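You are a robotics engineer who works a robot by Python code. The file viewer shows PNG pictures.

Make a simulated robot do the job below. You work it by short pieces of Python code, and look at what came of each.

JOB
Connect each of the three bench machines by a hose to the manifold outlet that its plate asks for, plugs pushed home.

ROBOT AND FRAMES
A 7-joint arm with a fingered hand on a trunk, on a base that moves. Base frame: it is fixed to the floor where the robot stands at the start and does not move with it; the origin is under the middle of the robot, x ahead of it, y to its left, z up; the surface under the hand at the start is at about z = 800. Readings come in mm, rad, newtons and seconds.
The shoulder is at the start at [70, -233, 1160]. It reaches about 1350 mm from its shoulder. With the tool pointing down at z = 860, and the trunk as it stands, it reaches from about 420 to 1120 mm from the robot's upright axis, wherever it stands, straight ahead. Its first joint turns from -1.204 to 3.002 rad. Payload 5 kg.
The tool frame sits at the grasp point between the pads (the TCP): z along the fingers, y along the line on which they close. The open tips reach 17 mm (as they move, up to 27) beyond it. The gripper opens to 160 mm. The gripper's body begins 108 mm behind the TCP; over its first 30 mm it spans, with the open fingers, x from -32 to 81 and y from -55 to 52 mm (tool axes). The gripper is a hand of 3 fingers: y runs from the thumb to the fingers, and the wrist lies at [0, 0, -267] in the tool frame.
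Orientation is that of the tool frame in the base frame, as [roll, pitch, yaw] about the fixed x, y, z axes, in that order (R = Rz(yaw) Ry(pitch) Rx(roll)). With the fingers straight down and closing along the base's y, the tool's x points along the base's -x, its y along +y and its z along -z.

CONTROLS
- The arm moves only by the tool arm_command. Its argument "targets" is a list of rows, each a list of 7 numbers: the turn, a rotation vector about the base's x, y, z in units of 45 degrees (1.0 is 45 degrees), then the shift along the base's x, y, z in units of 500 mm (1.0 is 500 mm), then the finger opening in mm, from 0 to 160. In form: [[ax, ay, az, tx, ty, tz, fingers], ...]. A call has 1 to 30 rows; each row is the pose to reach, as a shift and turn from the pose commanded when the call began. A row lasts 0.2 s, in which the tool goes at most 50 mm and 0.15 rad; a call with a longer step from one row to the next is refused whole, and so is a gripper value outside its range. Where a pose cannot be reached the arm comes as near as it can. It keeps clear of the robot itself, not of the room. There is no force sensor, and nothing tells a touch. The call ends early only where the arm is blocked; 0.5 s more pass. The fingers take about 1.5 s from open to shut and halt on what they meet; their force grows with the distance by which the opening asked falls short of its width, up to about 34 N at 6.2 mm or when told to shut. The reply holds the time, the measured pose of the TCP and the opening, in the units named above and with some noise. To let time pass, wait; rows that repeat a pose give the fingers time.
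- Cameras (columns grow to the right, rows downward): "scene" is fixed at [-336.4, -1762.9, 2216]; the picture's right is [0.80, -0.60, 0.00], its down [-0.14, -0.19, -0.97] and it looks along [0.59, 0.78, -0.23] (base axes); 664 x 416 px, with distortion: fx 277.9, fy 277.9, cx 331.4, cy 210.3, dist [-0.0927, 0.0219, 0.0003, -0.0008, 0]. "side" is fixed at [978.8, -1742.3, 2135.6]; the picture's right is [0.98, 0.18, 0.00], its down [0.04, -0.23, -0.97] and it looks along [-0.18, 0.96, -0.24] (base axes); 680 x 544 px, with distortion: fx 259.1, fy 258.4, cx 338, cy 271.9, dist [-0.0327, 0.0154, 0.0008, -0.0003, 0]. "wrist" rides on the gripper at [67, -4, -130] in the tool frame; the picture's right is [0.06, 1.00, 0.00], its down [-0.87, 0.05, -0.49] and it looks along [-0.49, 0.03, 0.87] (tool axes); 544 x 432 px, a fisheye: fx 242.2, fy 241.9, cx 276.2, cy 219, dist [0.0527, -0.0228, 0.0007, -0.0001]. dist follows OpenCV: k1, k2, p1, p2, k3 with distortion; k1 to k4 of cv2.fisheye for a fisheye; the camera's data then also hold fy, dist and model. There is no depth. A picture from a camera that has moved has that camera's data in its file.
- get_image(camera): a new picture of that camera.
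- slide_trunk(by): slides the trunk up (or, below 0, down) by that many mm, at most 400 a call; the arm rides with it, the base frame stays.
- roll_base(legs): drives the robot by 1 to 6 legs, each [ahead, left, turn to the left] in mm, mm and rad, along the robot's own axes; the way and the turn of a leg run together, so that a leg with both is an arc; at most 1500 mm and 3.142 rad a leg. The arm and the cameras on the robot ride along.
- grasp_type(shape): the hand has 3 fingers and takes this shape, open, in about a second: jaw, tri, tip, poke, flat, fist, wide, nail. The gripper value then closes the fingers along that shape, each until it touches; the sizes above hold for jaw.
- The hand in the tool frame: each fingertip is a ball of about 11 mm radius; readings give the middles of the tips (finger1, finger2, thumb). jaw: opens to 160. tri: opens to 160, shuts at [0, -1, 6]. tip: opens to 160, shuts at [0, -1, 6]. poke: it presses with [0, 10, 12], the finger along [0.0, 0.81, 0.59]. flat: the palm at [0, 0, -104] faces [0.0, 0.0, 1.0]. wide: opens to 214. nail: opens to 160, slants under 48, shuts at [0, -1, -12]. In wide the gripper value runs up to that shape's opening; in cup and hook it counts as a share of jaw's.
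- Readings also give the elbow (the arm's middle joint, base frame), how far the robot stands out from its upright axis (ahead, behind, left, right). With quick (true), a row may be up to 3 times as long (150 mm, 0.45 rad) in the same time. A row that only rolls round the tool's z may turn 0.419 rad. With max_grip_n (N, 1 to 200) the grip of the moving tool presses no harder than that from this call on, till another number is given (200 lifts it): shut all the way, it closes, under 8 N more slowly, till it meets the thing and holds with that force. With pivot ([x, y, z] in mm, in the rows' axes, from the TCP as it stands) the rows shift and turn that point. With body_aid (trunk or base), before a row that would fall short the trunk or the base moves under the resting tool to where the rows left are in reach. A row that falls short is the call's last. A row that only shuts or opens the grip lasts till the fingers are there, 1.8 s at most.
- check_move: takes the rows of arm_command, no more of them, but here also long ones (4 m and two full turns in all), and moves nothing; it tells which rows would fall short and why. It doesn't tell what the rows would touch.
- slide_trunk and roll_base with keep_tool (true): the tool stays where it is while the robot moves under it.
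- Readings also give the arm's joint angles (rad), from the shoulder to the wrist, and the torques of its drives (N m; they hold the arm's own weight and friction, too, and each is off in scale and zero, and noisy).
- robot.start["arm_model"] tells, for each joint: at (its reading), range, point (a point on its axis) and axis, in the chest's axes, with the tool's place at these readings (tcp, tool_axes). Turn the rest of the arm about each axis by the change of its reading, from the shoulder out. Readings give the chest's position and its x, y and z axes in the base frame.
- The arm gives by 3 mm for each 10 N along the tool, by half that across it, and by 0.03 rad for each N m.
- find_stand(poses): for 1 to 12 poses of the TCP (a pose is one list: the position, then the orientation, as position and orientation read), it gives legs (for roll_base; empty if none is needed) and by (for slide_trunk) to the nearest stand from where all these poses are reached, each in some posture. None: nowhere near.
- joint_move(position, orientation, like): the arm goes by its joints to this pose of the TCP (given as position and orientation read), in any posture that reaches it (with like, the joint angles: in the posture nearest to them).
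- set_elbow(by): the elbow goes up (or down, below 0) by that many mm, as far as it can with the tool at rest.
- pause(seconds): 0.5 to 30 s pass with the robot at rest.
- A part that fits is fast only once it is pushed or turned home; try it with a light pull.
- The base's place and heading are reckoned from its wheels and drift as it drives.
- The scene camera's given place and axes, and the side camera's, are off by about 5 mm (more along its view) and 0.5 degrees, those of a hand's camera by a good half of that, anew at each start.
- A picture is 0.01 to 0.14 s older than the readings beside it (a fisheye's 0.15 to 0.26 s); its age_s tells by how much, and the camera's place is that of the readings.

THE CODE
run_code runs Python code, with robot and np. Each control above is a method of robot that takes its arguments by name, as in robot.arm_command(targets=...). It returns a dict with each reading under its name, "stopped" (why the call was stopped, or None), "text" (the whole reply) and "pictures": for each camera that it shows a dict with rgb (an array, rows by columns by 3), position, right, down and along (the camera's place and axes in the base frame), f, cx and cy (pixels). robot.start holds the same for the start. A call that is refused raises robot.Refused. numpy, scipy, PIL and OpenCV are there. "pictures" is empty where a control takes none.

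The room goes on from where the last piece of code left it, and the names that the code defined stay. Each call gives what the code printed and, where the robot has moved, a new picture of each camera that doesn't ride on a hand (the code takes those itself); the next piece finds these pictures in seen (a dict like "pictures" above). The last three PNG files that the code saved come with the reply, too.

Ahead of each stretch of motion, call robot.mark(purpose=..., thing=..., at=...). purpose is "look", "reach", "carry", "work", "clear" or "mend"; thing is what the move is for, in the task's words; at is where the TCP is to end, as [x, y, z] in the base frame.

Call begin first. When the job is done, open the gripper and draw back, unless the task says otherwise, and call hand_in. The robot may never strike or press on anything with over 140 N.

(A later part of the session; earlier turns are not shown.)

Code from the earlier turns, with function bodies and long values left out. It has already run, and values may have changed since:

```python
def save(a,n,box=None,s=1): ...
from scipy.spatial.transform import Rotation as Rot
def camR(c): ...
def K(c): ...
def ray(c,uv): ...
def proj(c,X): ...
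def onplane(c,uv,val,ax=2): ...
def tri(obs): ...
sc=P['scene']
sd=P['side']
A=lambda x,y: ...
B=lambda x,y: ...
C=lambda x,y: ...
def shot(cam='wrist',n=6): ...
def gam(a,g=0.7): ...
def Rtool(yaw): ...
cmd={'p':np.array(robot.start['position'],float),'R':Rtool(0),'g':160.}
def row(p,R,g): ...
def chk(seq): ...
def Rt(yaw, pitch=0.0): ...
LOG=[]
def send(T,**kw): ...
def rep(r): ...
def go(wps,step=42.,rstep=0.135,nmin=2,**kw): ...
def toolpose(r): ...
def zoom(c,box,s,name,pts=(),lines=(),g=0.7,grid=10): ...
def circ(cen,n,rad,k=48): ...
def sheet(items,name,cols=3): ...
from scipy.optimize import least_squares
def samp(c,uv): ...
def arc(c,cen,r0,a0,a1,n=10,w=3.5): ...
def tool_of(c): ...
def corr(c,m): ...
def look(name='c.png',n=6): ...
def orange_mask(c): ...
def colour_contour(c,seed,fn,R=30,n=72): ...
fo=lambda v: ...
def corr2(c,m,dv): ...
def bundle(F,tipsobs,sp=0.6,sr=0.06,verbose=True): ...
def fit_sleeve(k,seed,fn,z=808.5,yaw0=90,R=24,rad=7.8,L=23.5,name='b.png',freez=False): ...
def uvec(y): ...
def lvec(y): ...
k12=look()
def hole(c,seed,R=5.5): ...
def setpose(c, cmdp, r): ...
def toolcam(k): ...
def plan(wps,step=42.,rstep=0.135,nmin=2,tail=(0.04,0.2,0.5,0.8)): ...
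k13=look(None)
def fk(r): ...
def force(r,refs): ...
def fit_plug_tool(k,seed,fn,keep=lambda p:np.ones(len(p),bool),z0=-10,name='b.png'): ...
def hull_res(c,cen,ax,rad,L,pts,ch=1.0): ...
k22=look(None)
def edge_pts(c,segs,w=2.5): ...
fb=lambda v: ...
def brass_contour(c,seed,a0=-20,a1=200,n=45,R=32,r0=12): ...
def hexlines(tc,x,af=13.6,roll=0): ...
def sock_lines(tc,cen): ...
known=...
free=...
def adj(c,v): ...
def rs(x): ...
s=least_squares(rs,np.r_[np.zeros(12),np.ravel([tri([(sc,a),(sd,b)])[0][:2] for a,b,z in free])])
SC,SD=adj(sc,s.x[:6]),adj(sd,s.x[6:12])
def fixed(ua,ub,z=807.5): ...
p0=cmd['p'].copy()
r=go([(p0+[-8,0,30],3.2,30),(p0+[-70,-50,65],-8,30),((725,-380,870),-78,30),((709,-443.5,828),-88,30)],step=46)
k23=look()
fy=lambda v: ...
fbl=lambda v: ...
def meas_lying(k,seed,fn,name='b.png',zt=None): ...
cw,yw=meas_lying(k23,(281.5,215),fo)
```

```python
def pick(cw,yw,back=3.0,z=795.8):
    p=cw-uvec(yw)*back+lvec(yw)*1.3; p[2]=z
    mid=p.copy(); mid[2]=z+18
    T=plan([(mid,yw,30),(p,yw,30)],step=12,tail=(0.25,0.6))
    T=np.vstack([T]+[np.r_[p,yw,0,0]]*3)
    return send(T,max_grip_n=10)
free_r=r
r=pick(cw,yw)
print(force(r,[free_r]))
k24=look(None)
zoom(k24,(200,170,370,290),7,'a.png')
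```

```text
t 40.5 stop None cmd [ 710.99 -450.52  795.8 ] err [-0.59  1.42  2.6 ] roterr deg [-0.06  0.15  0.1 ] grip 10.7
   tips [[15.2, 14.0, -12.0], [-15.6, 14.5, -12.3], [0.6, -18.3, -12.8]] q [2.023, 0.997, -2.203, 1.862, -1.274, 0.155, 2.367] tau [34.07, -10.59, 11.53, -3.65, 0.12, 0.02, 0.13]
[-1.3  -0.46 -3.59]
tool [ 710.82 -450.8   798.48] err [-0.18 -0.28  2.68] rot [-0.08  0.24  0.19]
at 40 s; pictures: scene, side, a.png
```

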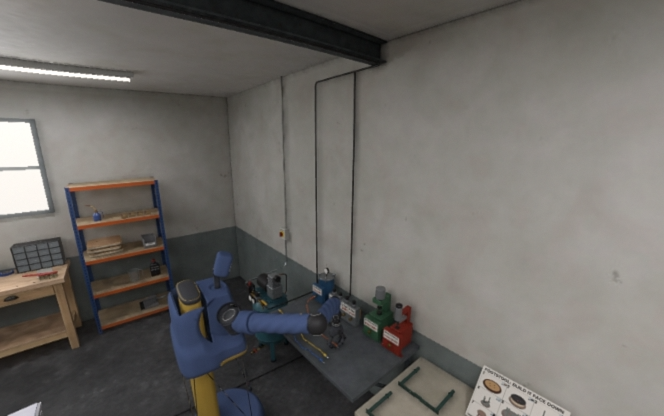

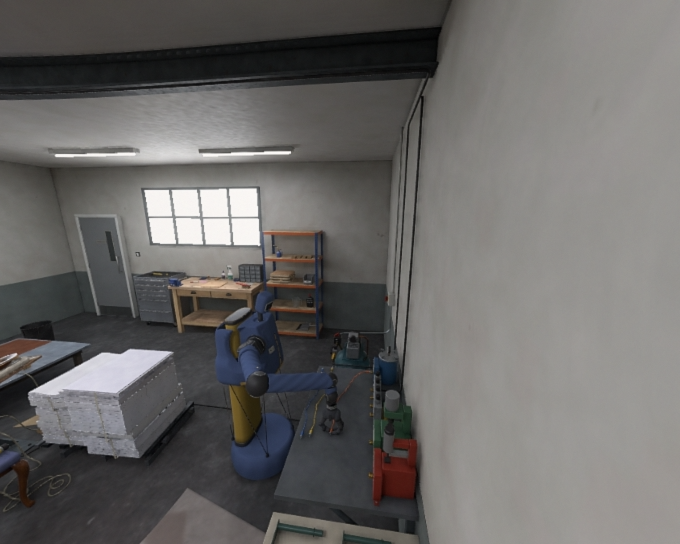

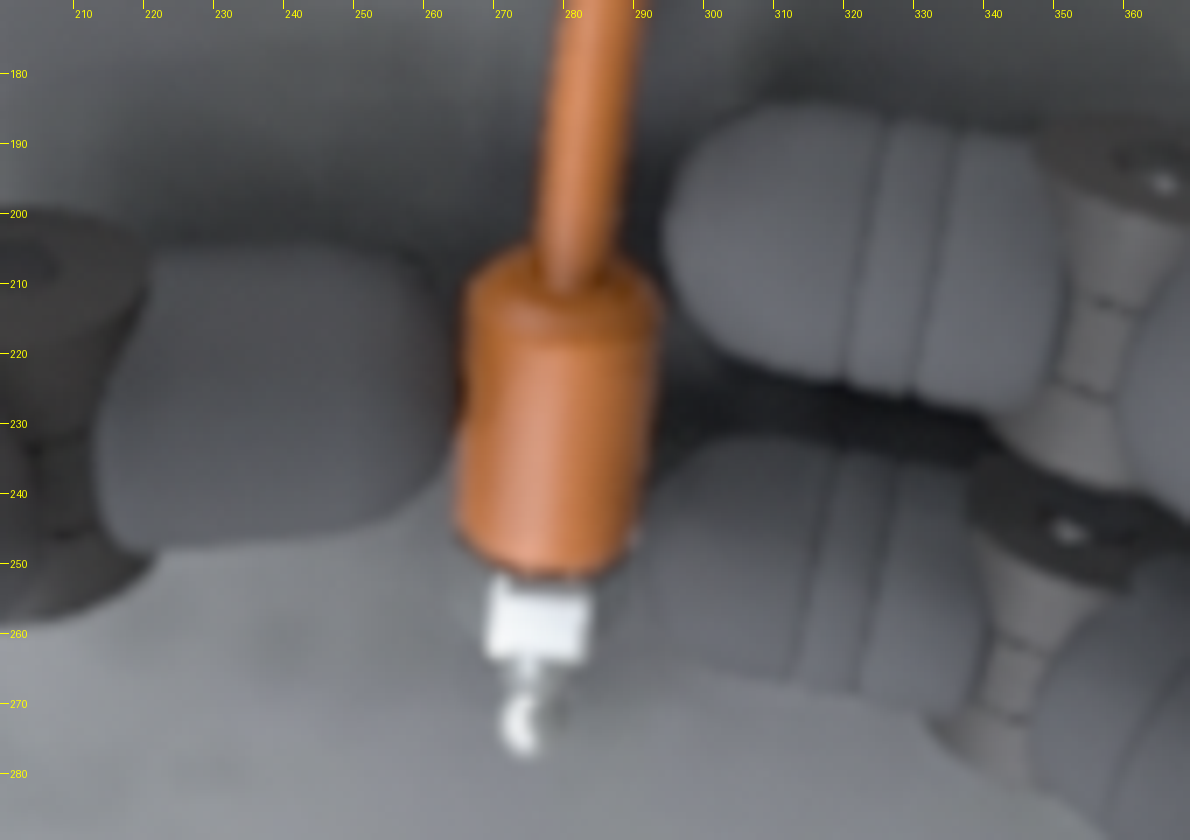

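```python
def lift_carry(via,end,step=36):
    p=cmd['p'].copy(); y=cmd['yaw']
    head=[np.r_[p+[0,0,d],y,0,0] for d in (4,11,19)]
    sv=dict(cmd); cmd['p']=p+[0,0,19]
    T=plan(via+[end],step=step); cmd.update(sv)
    T=np.vstack(head+[T]); assert len(T)<=30,len(T)
    return send(T)
S3=np.array([939.9,-253.5,858.5])
pre=S3-uvec(3.2)*63+lvec(3.2)*2.3+[0,0,-9]
robot.mark(purpose='carry',thing='orange hose plug to the manifold outlet 2 bar DRY',at=[float(v) for v in pre])
r=lift_carry([((730,-420,845),-72,0),(pre-uvec(3.2)*45+[0,-12,2],-6,0)],(pre,3.2,0))
r=robot.pause(seconds=0.5); rep(r); rA=r
k25=look()
zoom(k25,(220,180,350,335),7,'a.png')
```

```text
t 44.6 stop None cmd [ 876.87 -254.72  849.5 ] err [-1.27  1.32  0.4 ] roterr deg [ 0.09  0.06 -0.07] grip 6.7
   tips [[14.6, 12.0, -11.6], [-14.7, 13.8, -10.9], [0.5, -16.9, -14.4]] q [2.005, 0.525, -2.225, 1.52, -1.162, 0.391, 0.899] tau [51.54, -2.34, 13.73, -8.31, 0.46, -0.23, -0.08]
t 45.1 stop None cmd [ 876.87 -254.72  849.5 ] err [-1.37  1.32  0.5 ] roterr deg [ 0.08  0.12 -0.24] grip 6.7
   tips [[14.6, 12.0, -11.6], [-14.7, 13.8, -10.9], [0.5, -16.9, -14.4]] q [2.005, 0.525, -2.225, 1.522, -1.162, 0.387, 0.902] tau [49.48, -4.32, 13.35, -8.03, 0.2, -0.39, 0.16]
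tool [ 876.56 -253.62  850.06] err [-0.31  1.1   0.56] rot [ 0.17 -0.03 -0.2 ]
at 45 s; pictures: scene, side, c.png, a.png
```

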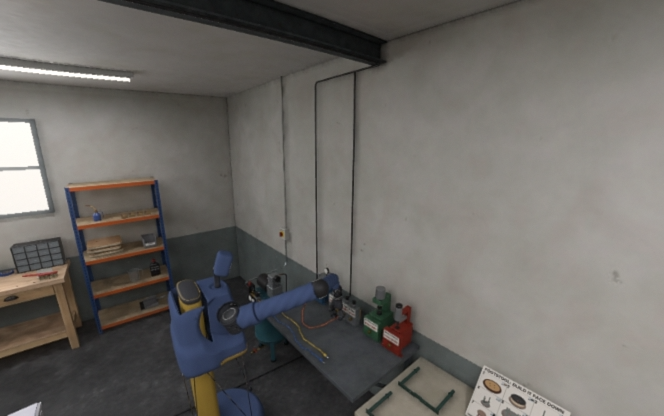

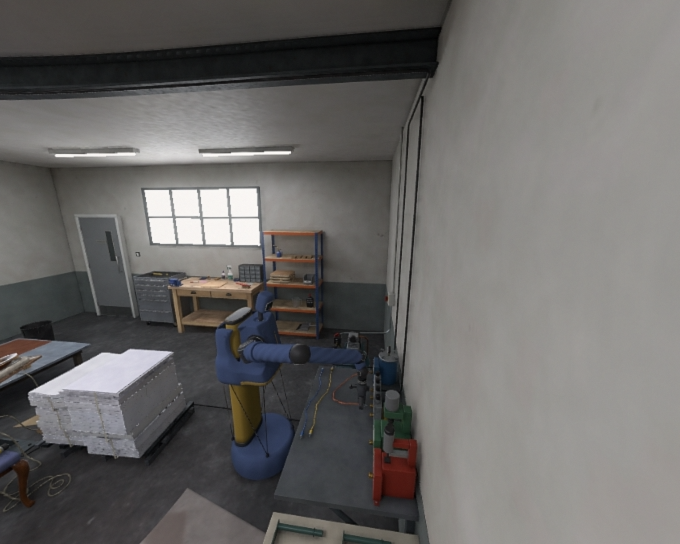

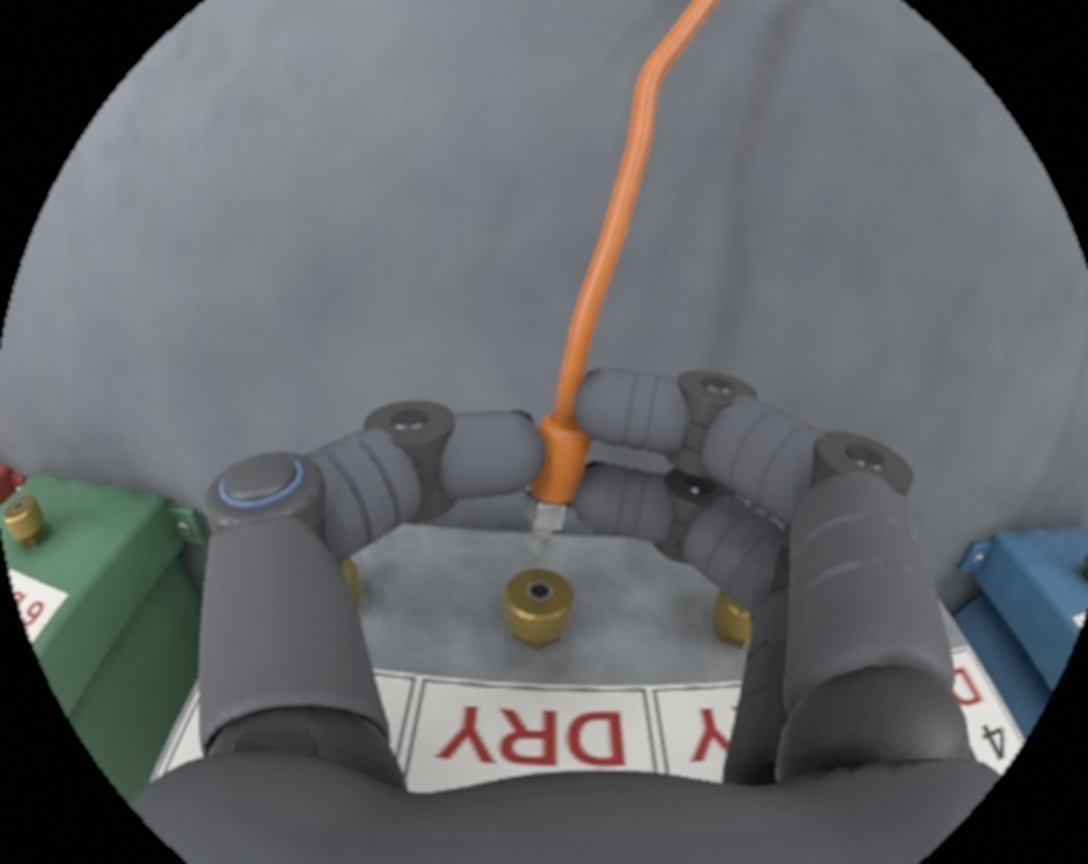

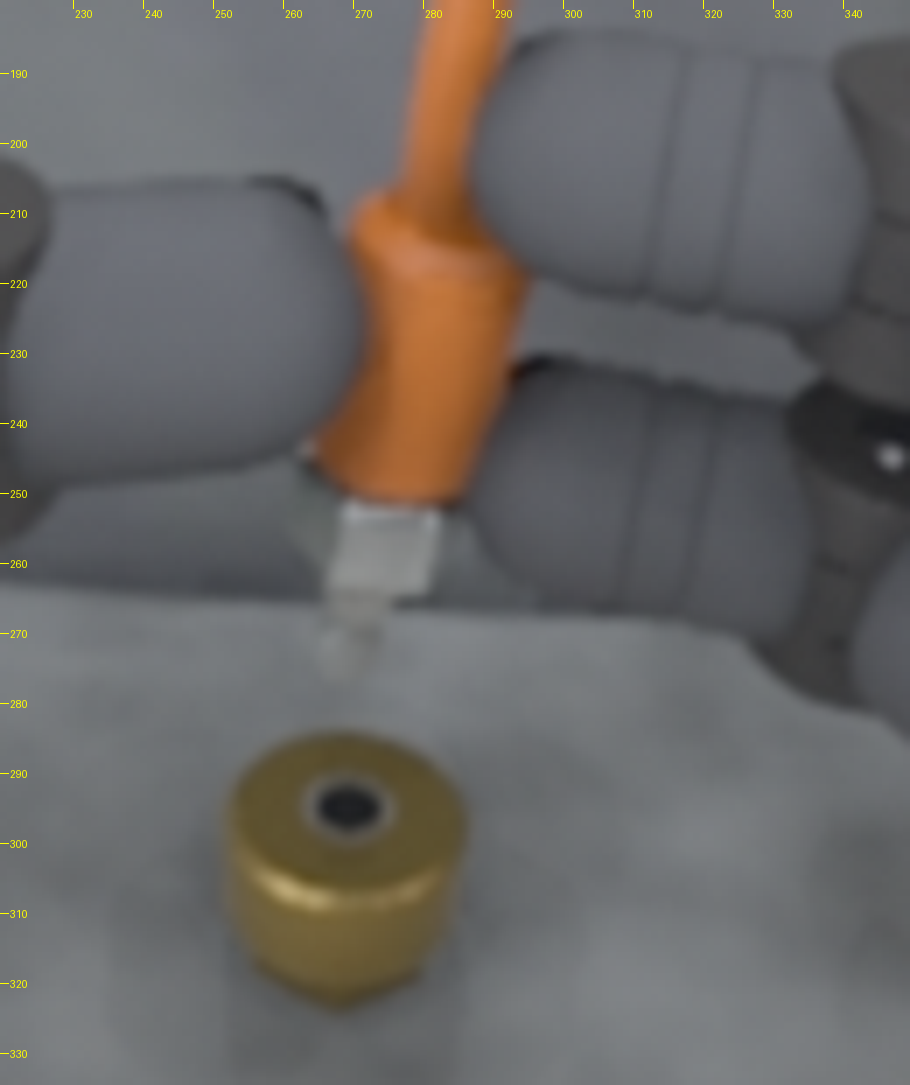

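```python
def axf(x): return np.array([-np.cos(x[3])*np.cos(x[4]),np.sin(x[3])*np.cos(x[4]),-np.sin(x[4])])
def tipsil(tc,x):
    ax=axf(x); P_=np.vstack([circ(x[:3]+ax*s,ax,rr) for s,rr in((37.3,2.0),(36,3.2))]); q=proj(tc,P_)
    c0=proj(tc,x[:3]+ax*36); return np.array([c0[0],q[:,1].max()]),q
def fit_held(k,r,seed,fn,tip=None,hexv=None,name='b.png',zp=(-9,2.0),margin=2.0):
    tc=toolcam(k); pts=colour_contour(k,seed,fn,30,n=120); keep=np.ones(len(pts),bool); d=ray(tc,pts)
    for t in r['fingertips']:
        for dy in (0,4,8):
            v=np.array(t)+[0,dy*np.sign(t[1]),0]-tc['position']; keep&=np.linalg.norm(np.cross(d,v),axis=1)>10.8+margin*0.55
    pts=pts[keep]; X0=onplane(tc,seed,zp[0])
    def rs(x):
        o=list(hull_res(tc,x[:3],axf(x),7.47,23.85,pts,1.3)[0]/0.5)+[(x[2]-zp[0])/zp[1],x[4]/np.radians(4)]
        if tip is not None: o+=list((tipsil(tc,x)[0]-tip)/0.3)
        if hexv is not None: o+=[(hexlines(tc,x)[1][[4,5],1].mean()-hexv)/0.3]
        return np.array(o)
    s=least_squares(rs,list(X0)+[0.001,0.001],loss='soft_l1',f_scale=1.,x_scale=[1,1,1,.02,.02])
    x=s.x;H=hull_res(tc,x[:3],axf(x),7.47,23.85,pts,1.3)[1]
    if name: zoom(k,(245,190,315,300),9,name,pts,[np.vstack([H,H[:1]]),tipsil(tc,x)[1][49:]]+hexlines(tc,x)[1:])
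    print('sleeve centre',x[:3],'yaw',np.degrees(x[3]),'nose up',np.degrees(x[4]),'tip',x[:3]+axf(x)*37.5,'res',np.median(abs(s.fun)).round(2),s.fun[-3:]); return x
def sock_fit(k,seed,name=None,rad=12.2,x0z=-9):
    # hole centre gives the ray; the brass body's width gives the range
    tc=toolcam(k); h=hole(k,seed); X=onplane(tc,h,x0z)
    pts=np.vstack([brass_contour(k,h+[0,2],-25,25,11),brass_contour(k,h+[0,2],155,205,11),brass_contour(k,h,-120,-60,9,R=16,r0=7)])
    a=np.array([-1.,0,0])
    s=least_squares(lambda q:hull_res(tc,X+[0,q[1],q[2]]+a*7,a,q[0],14,pts,0.8)[0],[12.2,0.01,0.01],loss='soft_l1',f_scale=0.3)
    print('hole',h,'at z',x0z,X,'radius there',s.x,'res',np.median(abs(s.fun)).round(2)); return h,X,s.x[0]
x12=fit_held(k12,[l[1] for l in LOG if abs(l[1]['time_s']-21.2)<.06][0],(279,225),fo,(273.3,274.8),260.8,name='a.png')
x25=fit_held(k25,rA,(280,230),fo,(269.4,277),264.1)
sock_fit(k12,(272.1,300),x0z=-8.3);sock_fit(k13,(273.6,280.6),x0z=-7.5);h,X,_=sock_fit(k25,(269.3,294.8))
```

```text
sleeve centre [-0.65 -2.25 -8.88] yaw -0.7276141223032426 nose up 1.4753159210094142 tip [-38.13  -2.73  -9.85] res 0.41 [  0.82   2.97 -40.06]
sleeve centre [-4.37 -1.36 -8.03] yaw -6.180352391839856 nose up -0.17328415644084036 tip [-41.65  -5.39  -7.92] res 0.25 [ -0.02   1.65 -42.06]
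hole [272.15 299.99] at z -8.3 [-65.53  -1.94  -8.3 ] radius there [12.22 -0.02 -0.54] res 0.13
hole [273.65 280.6 ] at z -7.5 [-46.43  -2.    -7.5 ] radius there [12.14 -0.22 -0.71] res 0.27
hole [269.34 294.96] at z -9 [-59.47  -4.23  -9.  ] radius there [12.11 -0.16 -0.55] res 0.09
at 45 s; pictures: a.png, b.png
```

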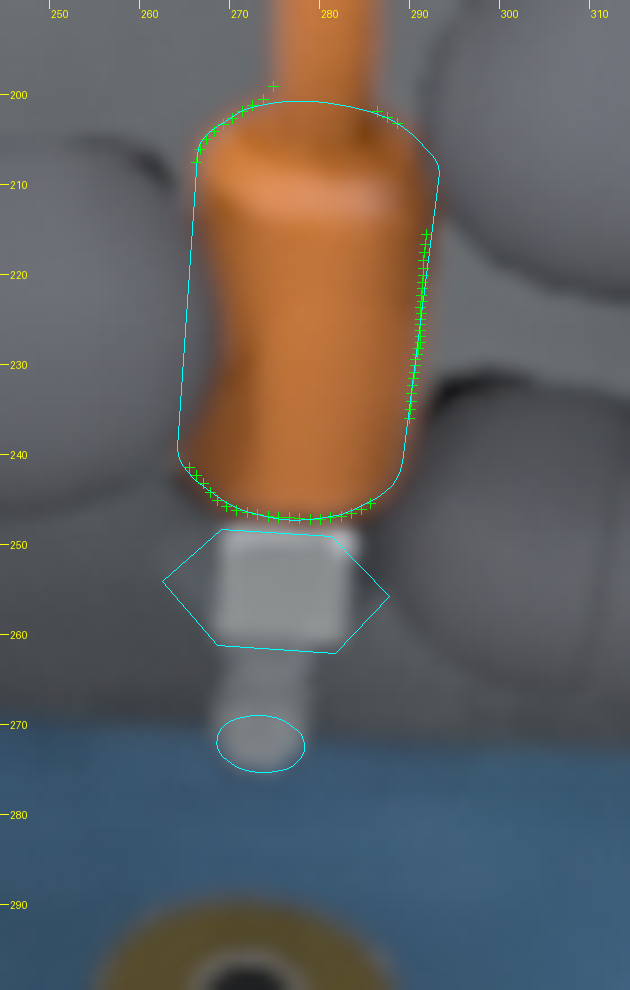

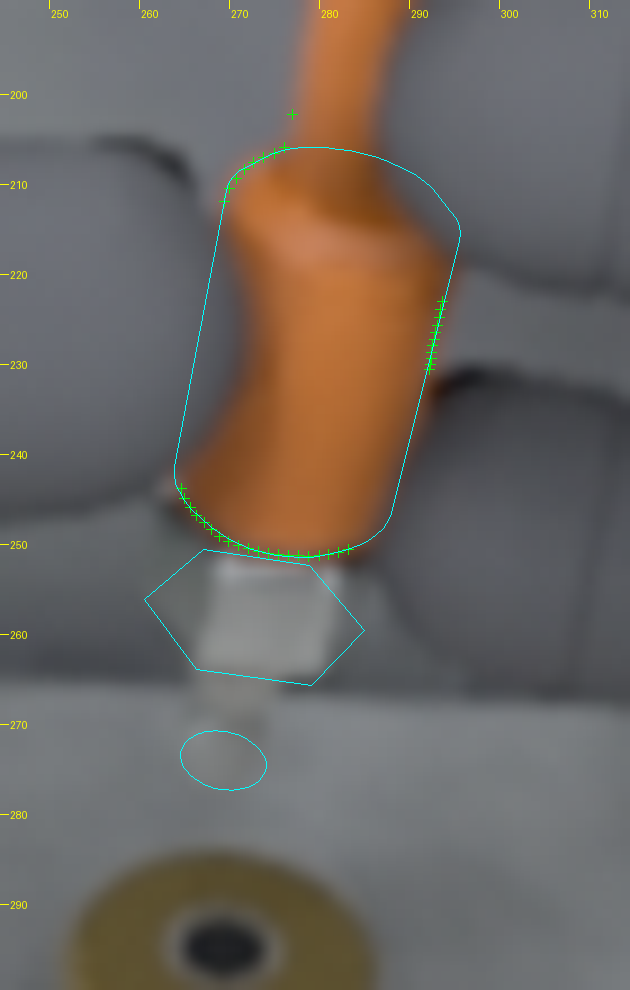

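```python
import inspect
def fit_held(k,r,seed,fn,tip=None,hexv=None,name='b.png',zp=(-9,2.0),margin=2.0):
    tc=toolcam(k); pts=colour_contour(k,seed,fn,30,n=120); keep=np.ones(len(pts),bool); d=ray(tc,pts)
    for t in r['fingertips']:
        for dy in (0,4,8):
            v=np.array(t)+[0,dy*np.sign(t[1]),0]-tc['position']; keep&=np.linalg.norm(np.cross(d,v),axis=1)>10.8+margin*0.55
    pts=pts[keep]; X0=onplane(tc,seed,zp[0])
    def rs(x):
        o=list(hull_res(tc,x[:3],axf(x),7.47,23.85,pts,1.3)[0]/0.5)+[(x[2]-zp[0])/zp[1],x[4]/np.radians(4)]
        if tip is not None: o+=list((tipsil(tc,x)[0]-tip)/0.3)
        if hexv is not None: o+=[(np.sort(hexlines(tc,x)[1][:6,1])[-2:].mean()-hexv)/0.3]
        return np.array(o)
    s=least_squares(rs,list(X0)+[0.001,0.001],loss='soft_l1',f_scale=1.,x_scale=[1,1,1,.02,.02])
    x=s.x;H=hull_res(tc,x[:3],axf(x),7.47,23.85,pts,1.3)[1]
    if name: zoom(k,(245,190,315,300),9,name,pts,[np.vstack([H,H[:1]]),tipsil(tc,x)[1][49:]]+hexlines(tc,x)[1:])
    print('sleeve centre',x[:3],'yaw',np.degrees(x[3]),'nose up',np.degrees(x[4]),'tip',x[:3]+axf(x)*37.5,'res',np.median(abs(s.fun)).round(2),s.fun[-3:]); return x
x12=fit_held(k12,[l[1] for l in LOG if abs(l[1]['time_s']-21.2)<.06][0],(279,225),fo,(273.3,274.8),260.8,name=None)
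x25=fit_held(k25,rA,(280,230),fo,(269.4,277),264.1,name=None)
def tocmd(Xt): return cmd['p']+cmd['R'].as_matrix()@np.array(Xt)
def pose_for(x,Sc,gap,axyaw=3.2):
    yw=axyaw-np.degrees(x[3]); tipt=x[:3]+axf(x)*37.5
    return Sc-uvec(axyaw)*gap-Rt(yw).as_matrix()@tipt, yw
S3=tocmd(onplane(toolcam(k25),h,-8.6)); print(S3)
p,yw=pose_for(x25,S3,5); print(p,yw,p-cmd['p'])
robot.mark(purpose='work',thing='orange hose plug into the outlet 2 bar DRY',at=[float(v) for v in p+uvec(3.2)*20])
r=go([(p,yw,0)],step=10)
r=robot.pause(seconds=0.5); rA=r
k26=look(None)
zoom(k26,(240,190,320,315),8,'a.png')
h,X,_=sock_fit(k26,proj(toolcam(k26),(S3-cmd['p'])@cmd['R'].as_matrix()),x0z=cmd['p'][2]-S3[2]); print(tocmd(X))
```

```text
sleeve centre [-0.47 -2.28 -9.18] yaw -0.6843653993399289 nose up -0.15507041494256207 tip [-37.97  -2.73  -9.08] res 0.38 [ 0.89 -0.05  2.04]
sleeve centre [-4.2  -1.39 -8.29] yaw -6.173676331732991 nose up -1.146267863316407 tip [-41.47  -5.42  -7.54] res 0.29 [-0.06 -0.18  1.83]
[ 936.92 -255.59  858.1 ]
[ 890.12 -257.28  850.56] 9.373676331732991 [13.25 -2.56  1.06]
t 46.2 stop None cmd [ 890.12 -257.28  850.56] err [-3.72 -0.12  1.64] roterr deg [-0.07 -0.13 -0.17] grip 6.7
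   tips [[14.6, 12.0, -11.6], [-14.7, 13.8, -10.9], [0.5, -16.9, -14.4]] q [1.988, 0.522, -2.197, 1.482, -1.194, 0.384, 0.759] tau [52.43, -6.35, 11.93, -8.48, 0.22, -0.21, 0.06]
tool [ 887.52 -256.93  851.38] err [-2.61  0.35  0.82] rot [-0.13 -0.27 -0.17]
hole [268.49 281.03] at z -7.542014314357743 [-47.07  -5.5   -7.54] radius there [12.09 -0.63 -0.36] res 0.33
[ 937.46 -255.03  858.1 ]
at 47 s; pictures: scene, side, a.png
```

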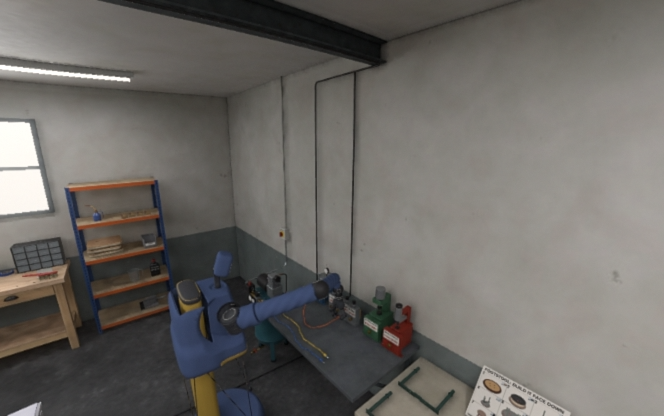

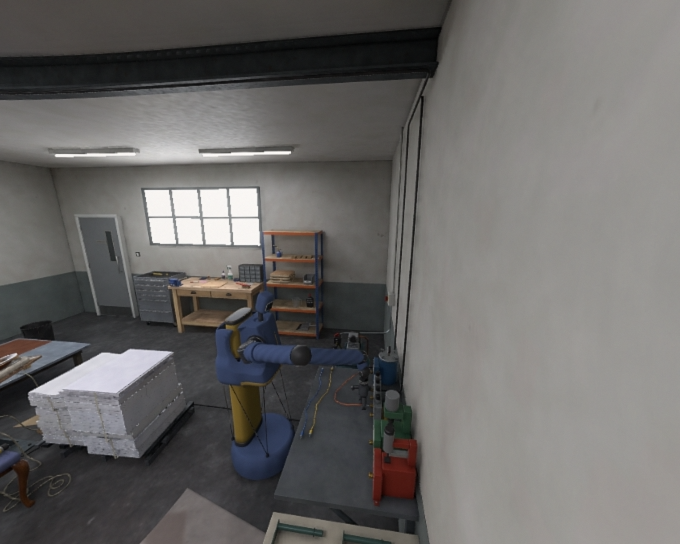

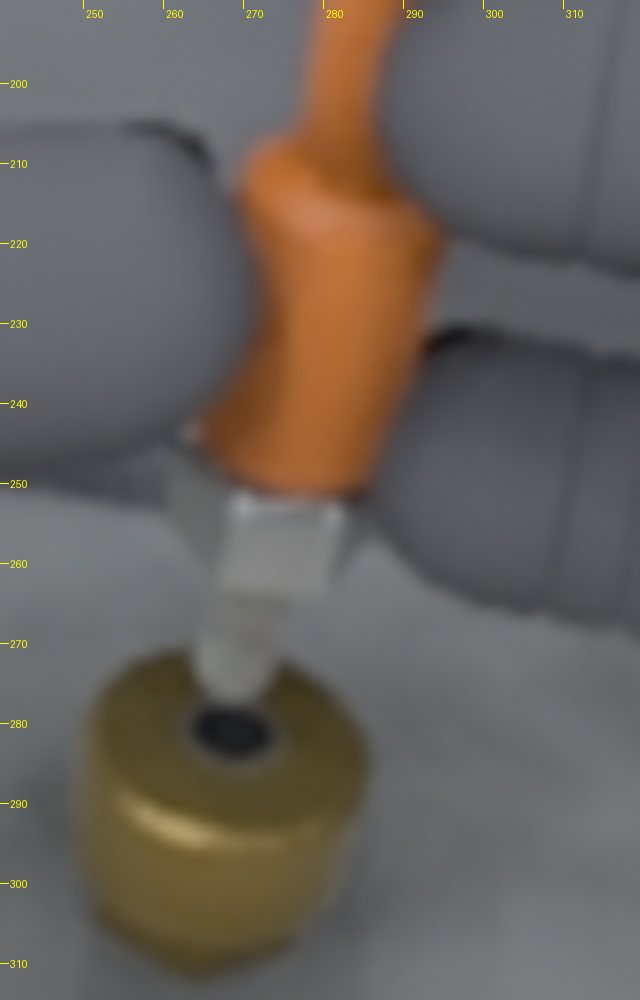

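```python
x26=fit_held(k26,rA,(280,230),fo,(268.9,277.2),264.1,name=None)
S3=tocmd(X)
p,yw=pose_for(x26,S3,0); print(p-cmd['p'],yw)
REF=[rA,LOG[-1][1]]
yw=cmd['yaw']; tipt=x26[:3]+axf(x26)*37.5
p=S3-Rt(yw).as_matrix()@tipt
r=go([(p-uvec(3.2)*1.5,yw,0),(p+uvec(3.2)*9,yw,0)],step=5,tail=(0.3,0.7))
print(force(r,REF))
k27=look(None)
zoom(k27,(240,190,320,315),8,'a.png')
```

```text
sleeve centre [-4.3  -1.36 -8.  ] yaw -6.646229982873802 nose up -0.4412807032514346 tip [-41.55  -5.7   -7.71] res 0.3 [ 0.21 -0.14  1.74]
[ 5.42  0.76 -0.17] 9.846229982873801
t 48.3 stop None cmd [ 904.52 -255.67  850.39] err [-3.52  0.97  0.81] roterr deg [-0.07 -0.13 -0.17] grip 6.7
   tips [[14.5, 12.1, -10.9], [-14.7, 13.8, -10.9], [0.5, -16.9, -14.4]] q [1.976, 0.503, -2.197, 1.436, -1.196, 0.396, 0.737] tau [52.83, -2.91, 13.64, -10.86, 1.56, -1.0, 0.14]
[ 4.6   0.24 -0.17]
tool [ 901.46 -255.59  851.18] err [-3.06  0.08  0.79] rot [-0.08 -0.26 -0.06]
at 48 s; pictures: scene, side, a.png
```

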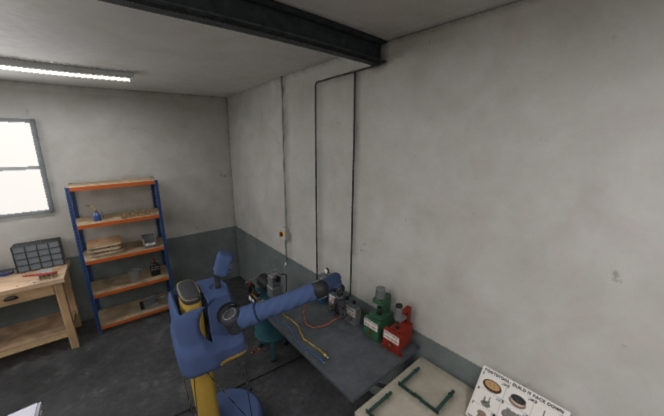

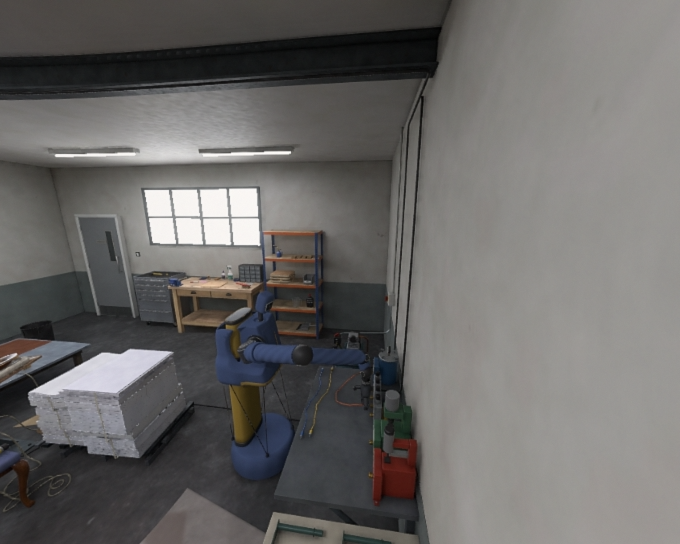

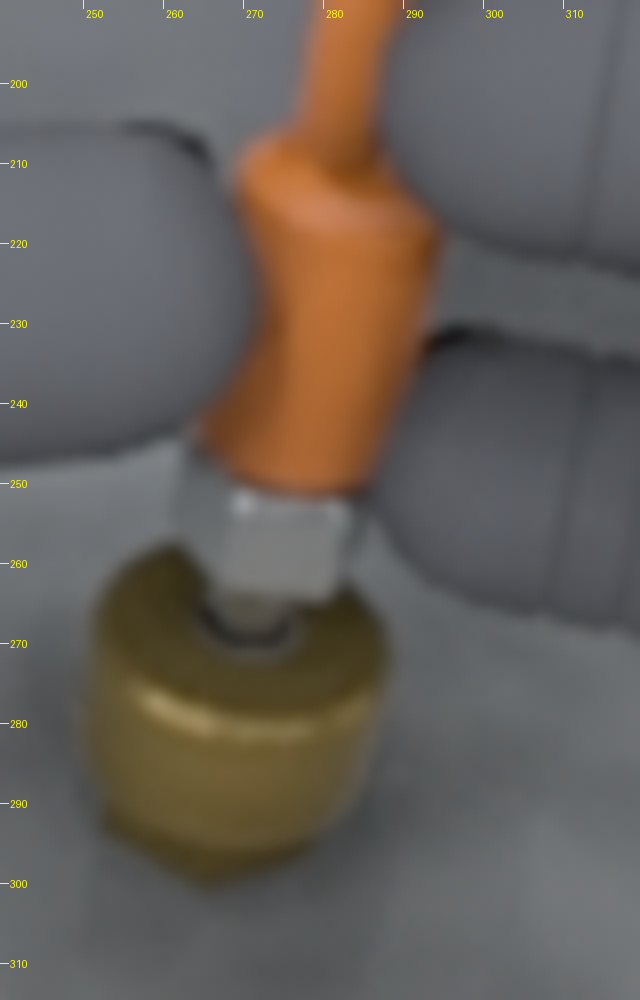

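```python
def push(d,grip=25):
    p0=cmd['p'].copy(); y=cmd['yaw']; n=int(np.ceil(d/3.2))
    T=[np.r_[p0+uvec(3.2)*d*f,y,0,0] for f in list(np.linspace(0,1,n+1)[1:])+[1,1]]
    return send(T,max_grip_n=grip)
r=push(15.5); print(force(r,REF))
k28=look(None)
sheet([(k27,(235,180,325,310),6),(k28,(235,180,325,310),6)],'a.png',2)
```

```text
t 49.7 stop None cmd [ 920.   -254.81  850.39] err [-8.5   0.01 -0.69] roterr deg [-0.12 -0.19  0.06] grip 6.1
   tips [[14.5, 10.8, -12.3], [-15.1, 14.5, -12.6], [0.7, -15.1, -13.7]] q [1.963, 0.485, -2.199, 1.396, -1.197, 0.407, 0.714] tau [61.38, -6.03, 17.6, -20.63, 7.56, -6.0, 0.03]
[30.84  2.09  0.1 ]
tool [ 909.77 -256.84  850.53] err [-10.23  -2.04   0.14] rot [-0.1  -0.31 -0.07]
at 50 s; pictures: scene, side, a.png
```

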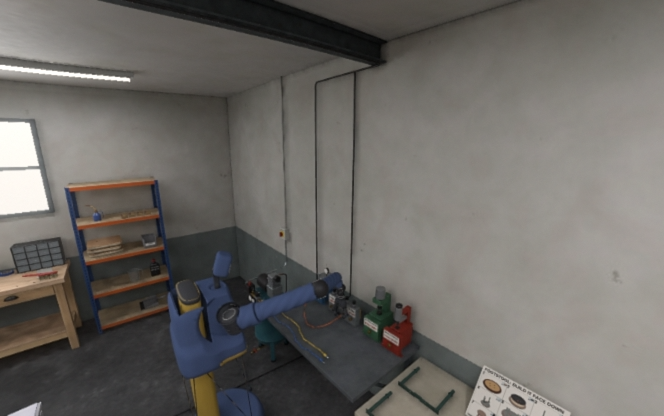

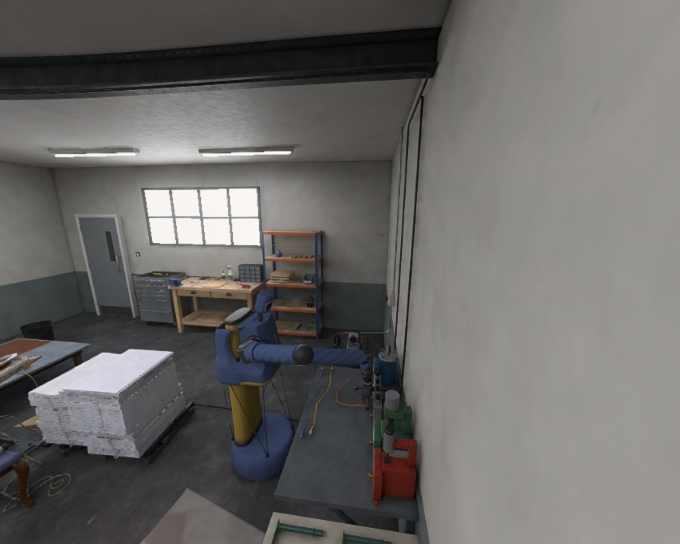

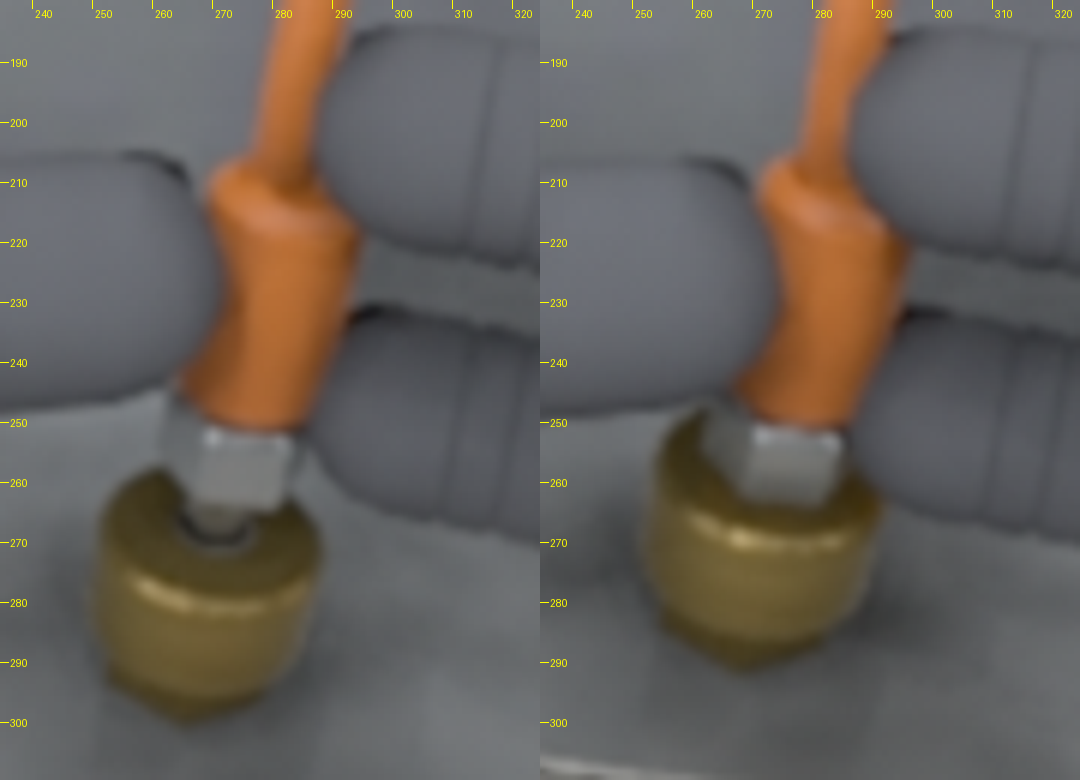

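```python
def pull(d):
    p0=cmd['p'].copy(); y=cmd['yaw']
    return send([np.r_[p0-uvec(3.2)*d*f,y,0,0] for f in (0.35,0.7,0.9,1,1)])
r=pull(11); print(force(r,REF))
k29=look(None)
sheet([(k28,(235,180,325,310),6),(k29,(235,180,325,310),6)],'a.png',2)
s1=shot('scene',6); d1=shot('side',6)
zoom(d1,(290,355,385,450),10,'b.png'); zoom(s1,(255,290,355,375),10,'c.png')
```

```text
t 50.8 stop None cmd [ 909.01 -255.42  850.39] err [0.39 0.12 0.51] roterr deg [-0.09 -0.36 -0.17] grip 5.6
   tips [[14.5, 10.8, -12.3], [-15.1, 14.5, -12.6], [0.7, -15.1, -13.7]] q [1.97, 0.496, -2.194, 1.414, -1.201, 0.398, 0.724] tau [51.61, -5.7, 13.42, -6.09, 0.1, 0.89, -0.16]
[-4.2   1.93  0.99]
tool [ 909.39 -256.49  850.23] err [ 0.38 -1.07 -0.15] rot [-0.08 -0.31 -0.14]
at 51 s; pictures: scene, side, a.png, b.png, c.png
```

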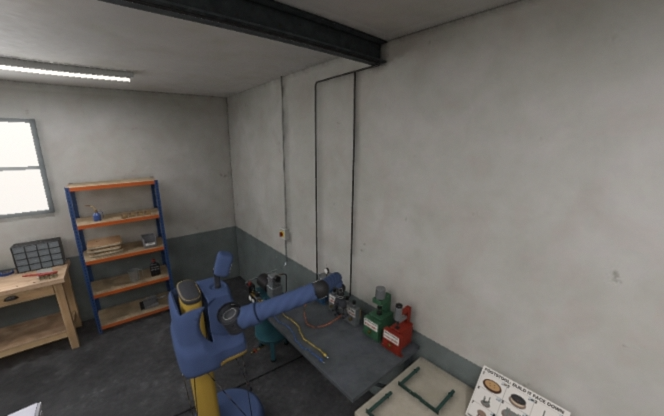

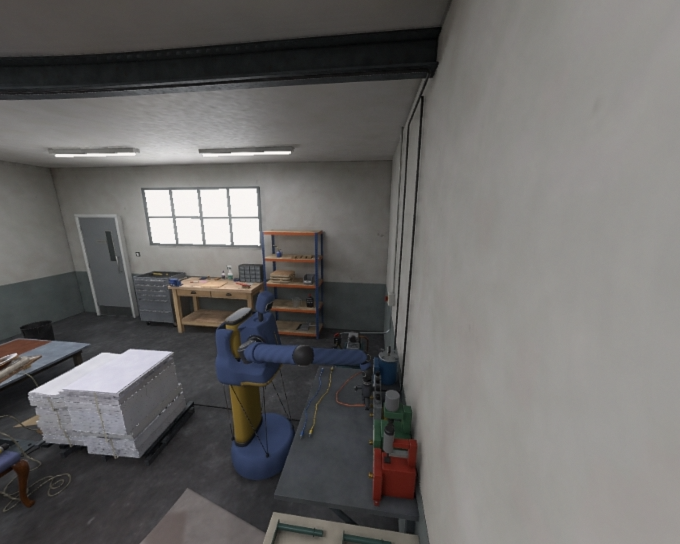

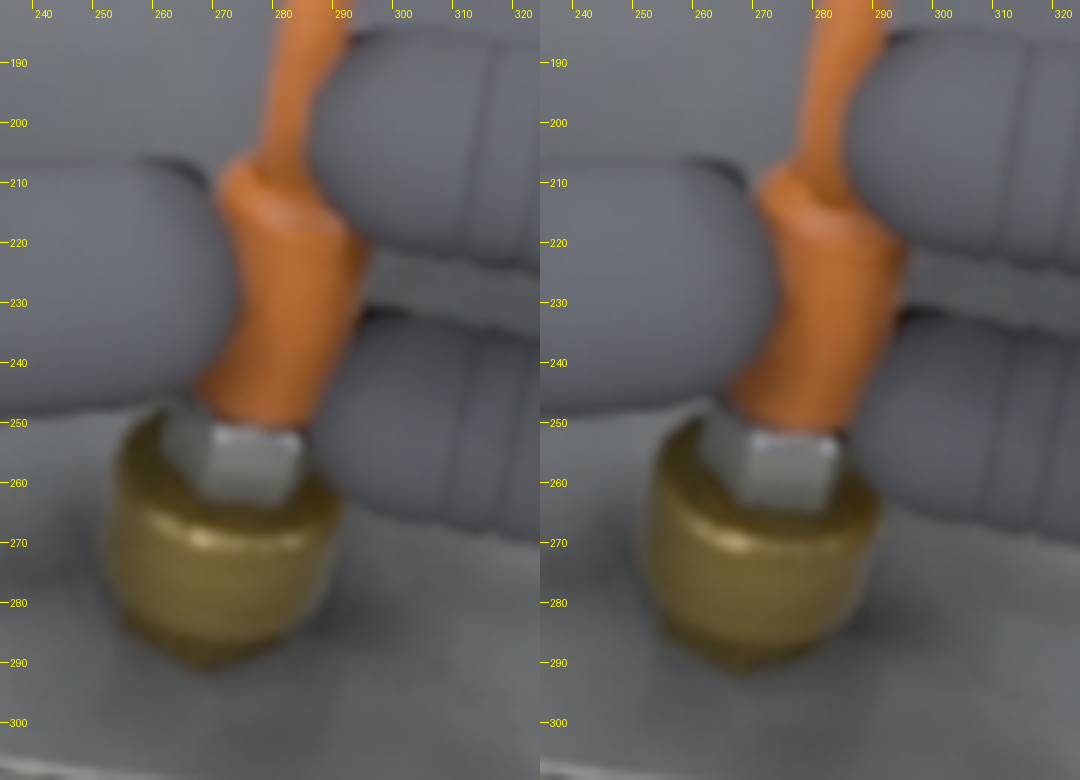

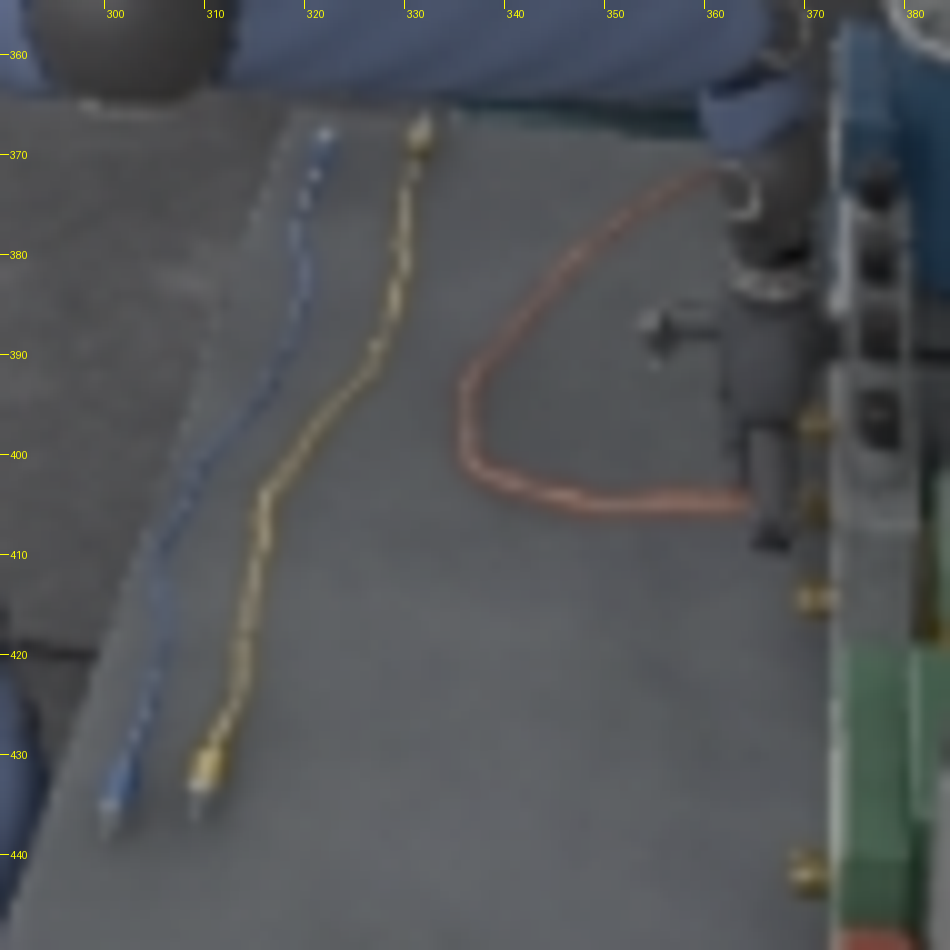

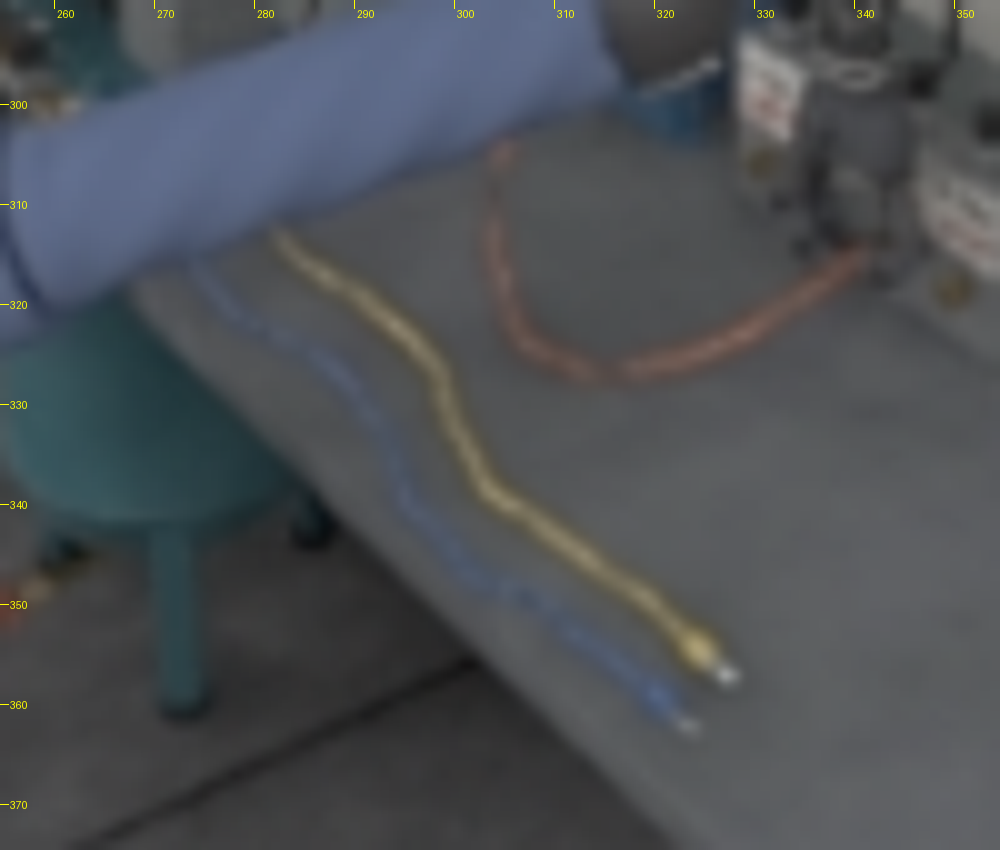

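```python
p=cmd['p']-uvec(3.2)*2.7
r=send([np.r_[p,cmd['yaw'],0,0]]*3); print(force(r,REF))
k30=look(None)
sheet([(k29,(235,180,325,310),6),(k30,(235,180,325,310),6)],'a.png',2)
```

```text
t 51.5 stop None cmd [ 906.32 -255.57  850.39] err [ 2.38 -0.23  0.81] roterr deg [ 0.   -0.23 -0.17] grip 5.6
   tips [[14.5, 10.8, -12.3], [-15.1, 14.5, -12.6], [0.7, -15.1, -13.7]] q [1.97, 0.497, -2.192, 1.417, -1.203, 0.398, 0.726] tau [49.23, -5.52, 12.18, -1.73, -2.5, 2.61, 0.19]
[-14.54   0.43   1.9 ]
tool [ 908.69 -256.2   850.53] err [ 2.37 -0.63  0.14] rot [-0.06 -0.22 -0.2 ]
at 52 s; pictures: scene, side, a.png
```

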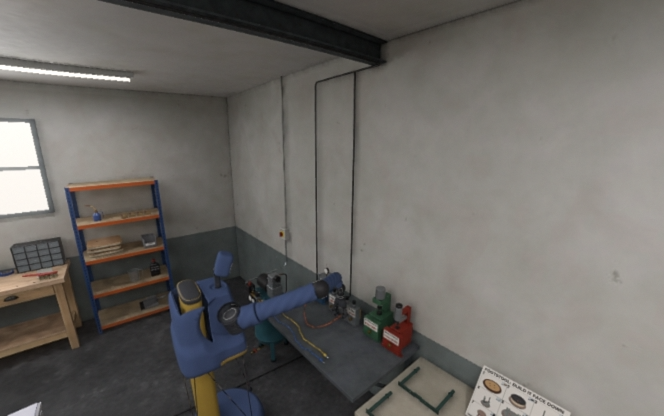

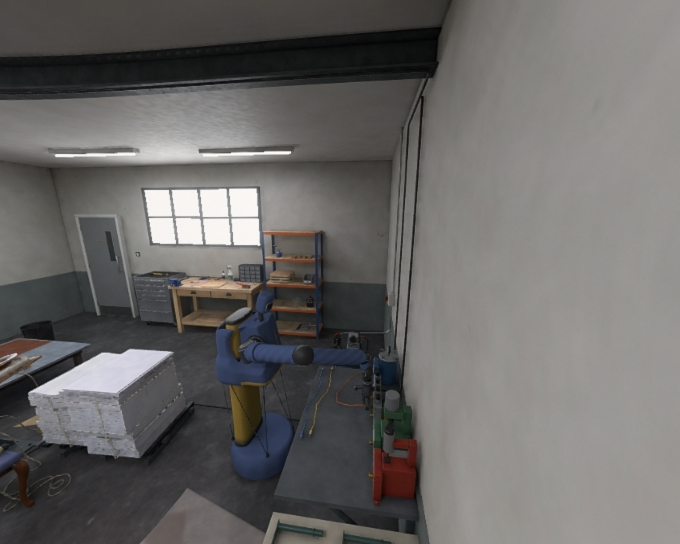

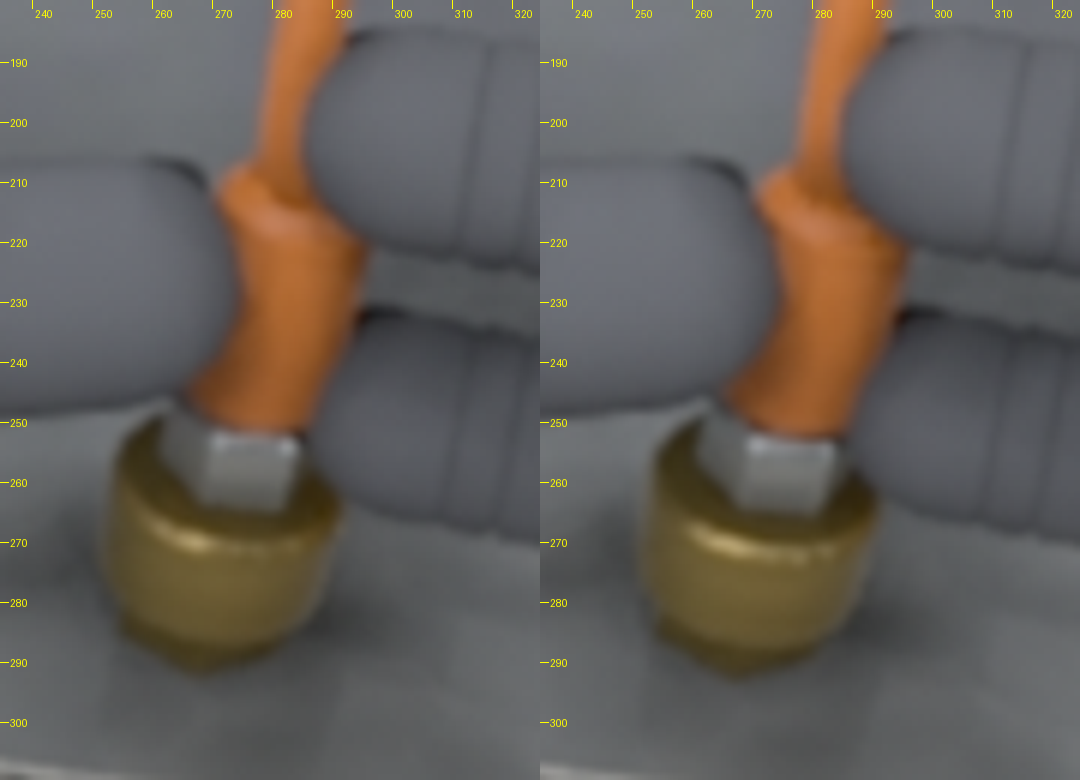

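```python
robot.mark(purpose='clear',thing='orange hose plug in the outlet 2 bar DRY',at=[895,-256,890])
p=cmd['p']+uvec(3.2)*3.5
r=send([np.r_[p,cmd['yaw'],26,0]]*3,max_grip_n=10)
k31=look(None)
sheet([(k22,(245,205,305,305),9),(k31,(245,195,305,295),9)],'a.png',2)
fit_plug_tool(k31,(280,232),fo,name=None)
```

```text
t 52.7 stop None cmd [ 909.81 -255.37  850.39] err [-3.41  0.47  0.71] roterr deg [-0.11 -0.25 -0.17] grip 26.7
   tips [[15.6, 24.1, -10.5], [-15.0, 24.8, -11.7], [-0.1, -25.7, -12.8]] q [1.969, 0.496, -2.192, 1.415, -1.203, 0.4, 0.724] tau [52.92, -2.93, 12.39, -8.46, 0.24, -0.22, 0.05]
tool [ 908.52 -256.26  851.92] err [-1.29 -0.88  1.54] rot [ 0.02 -0.19 -0.14]
sleeve centre [-4.4  -1.21 -9.68] yaw -7.284218030689787 nose up -3.3003320984456925 res 0.08650748958326016
at 53 s; pictures: scene, side, a.png
```

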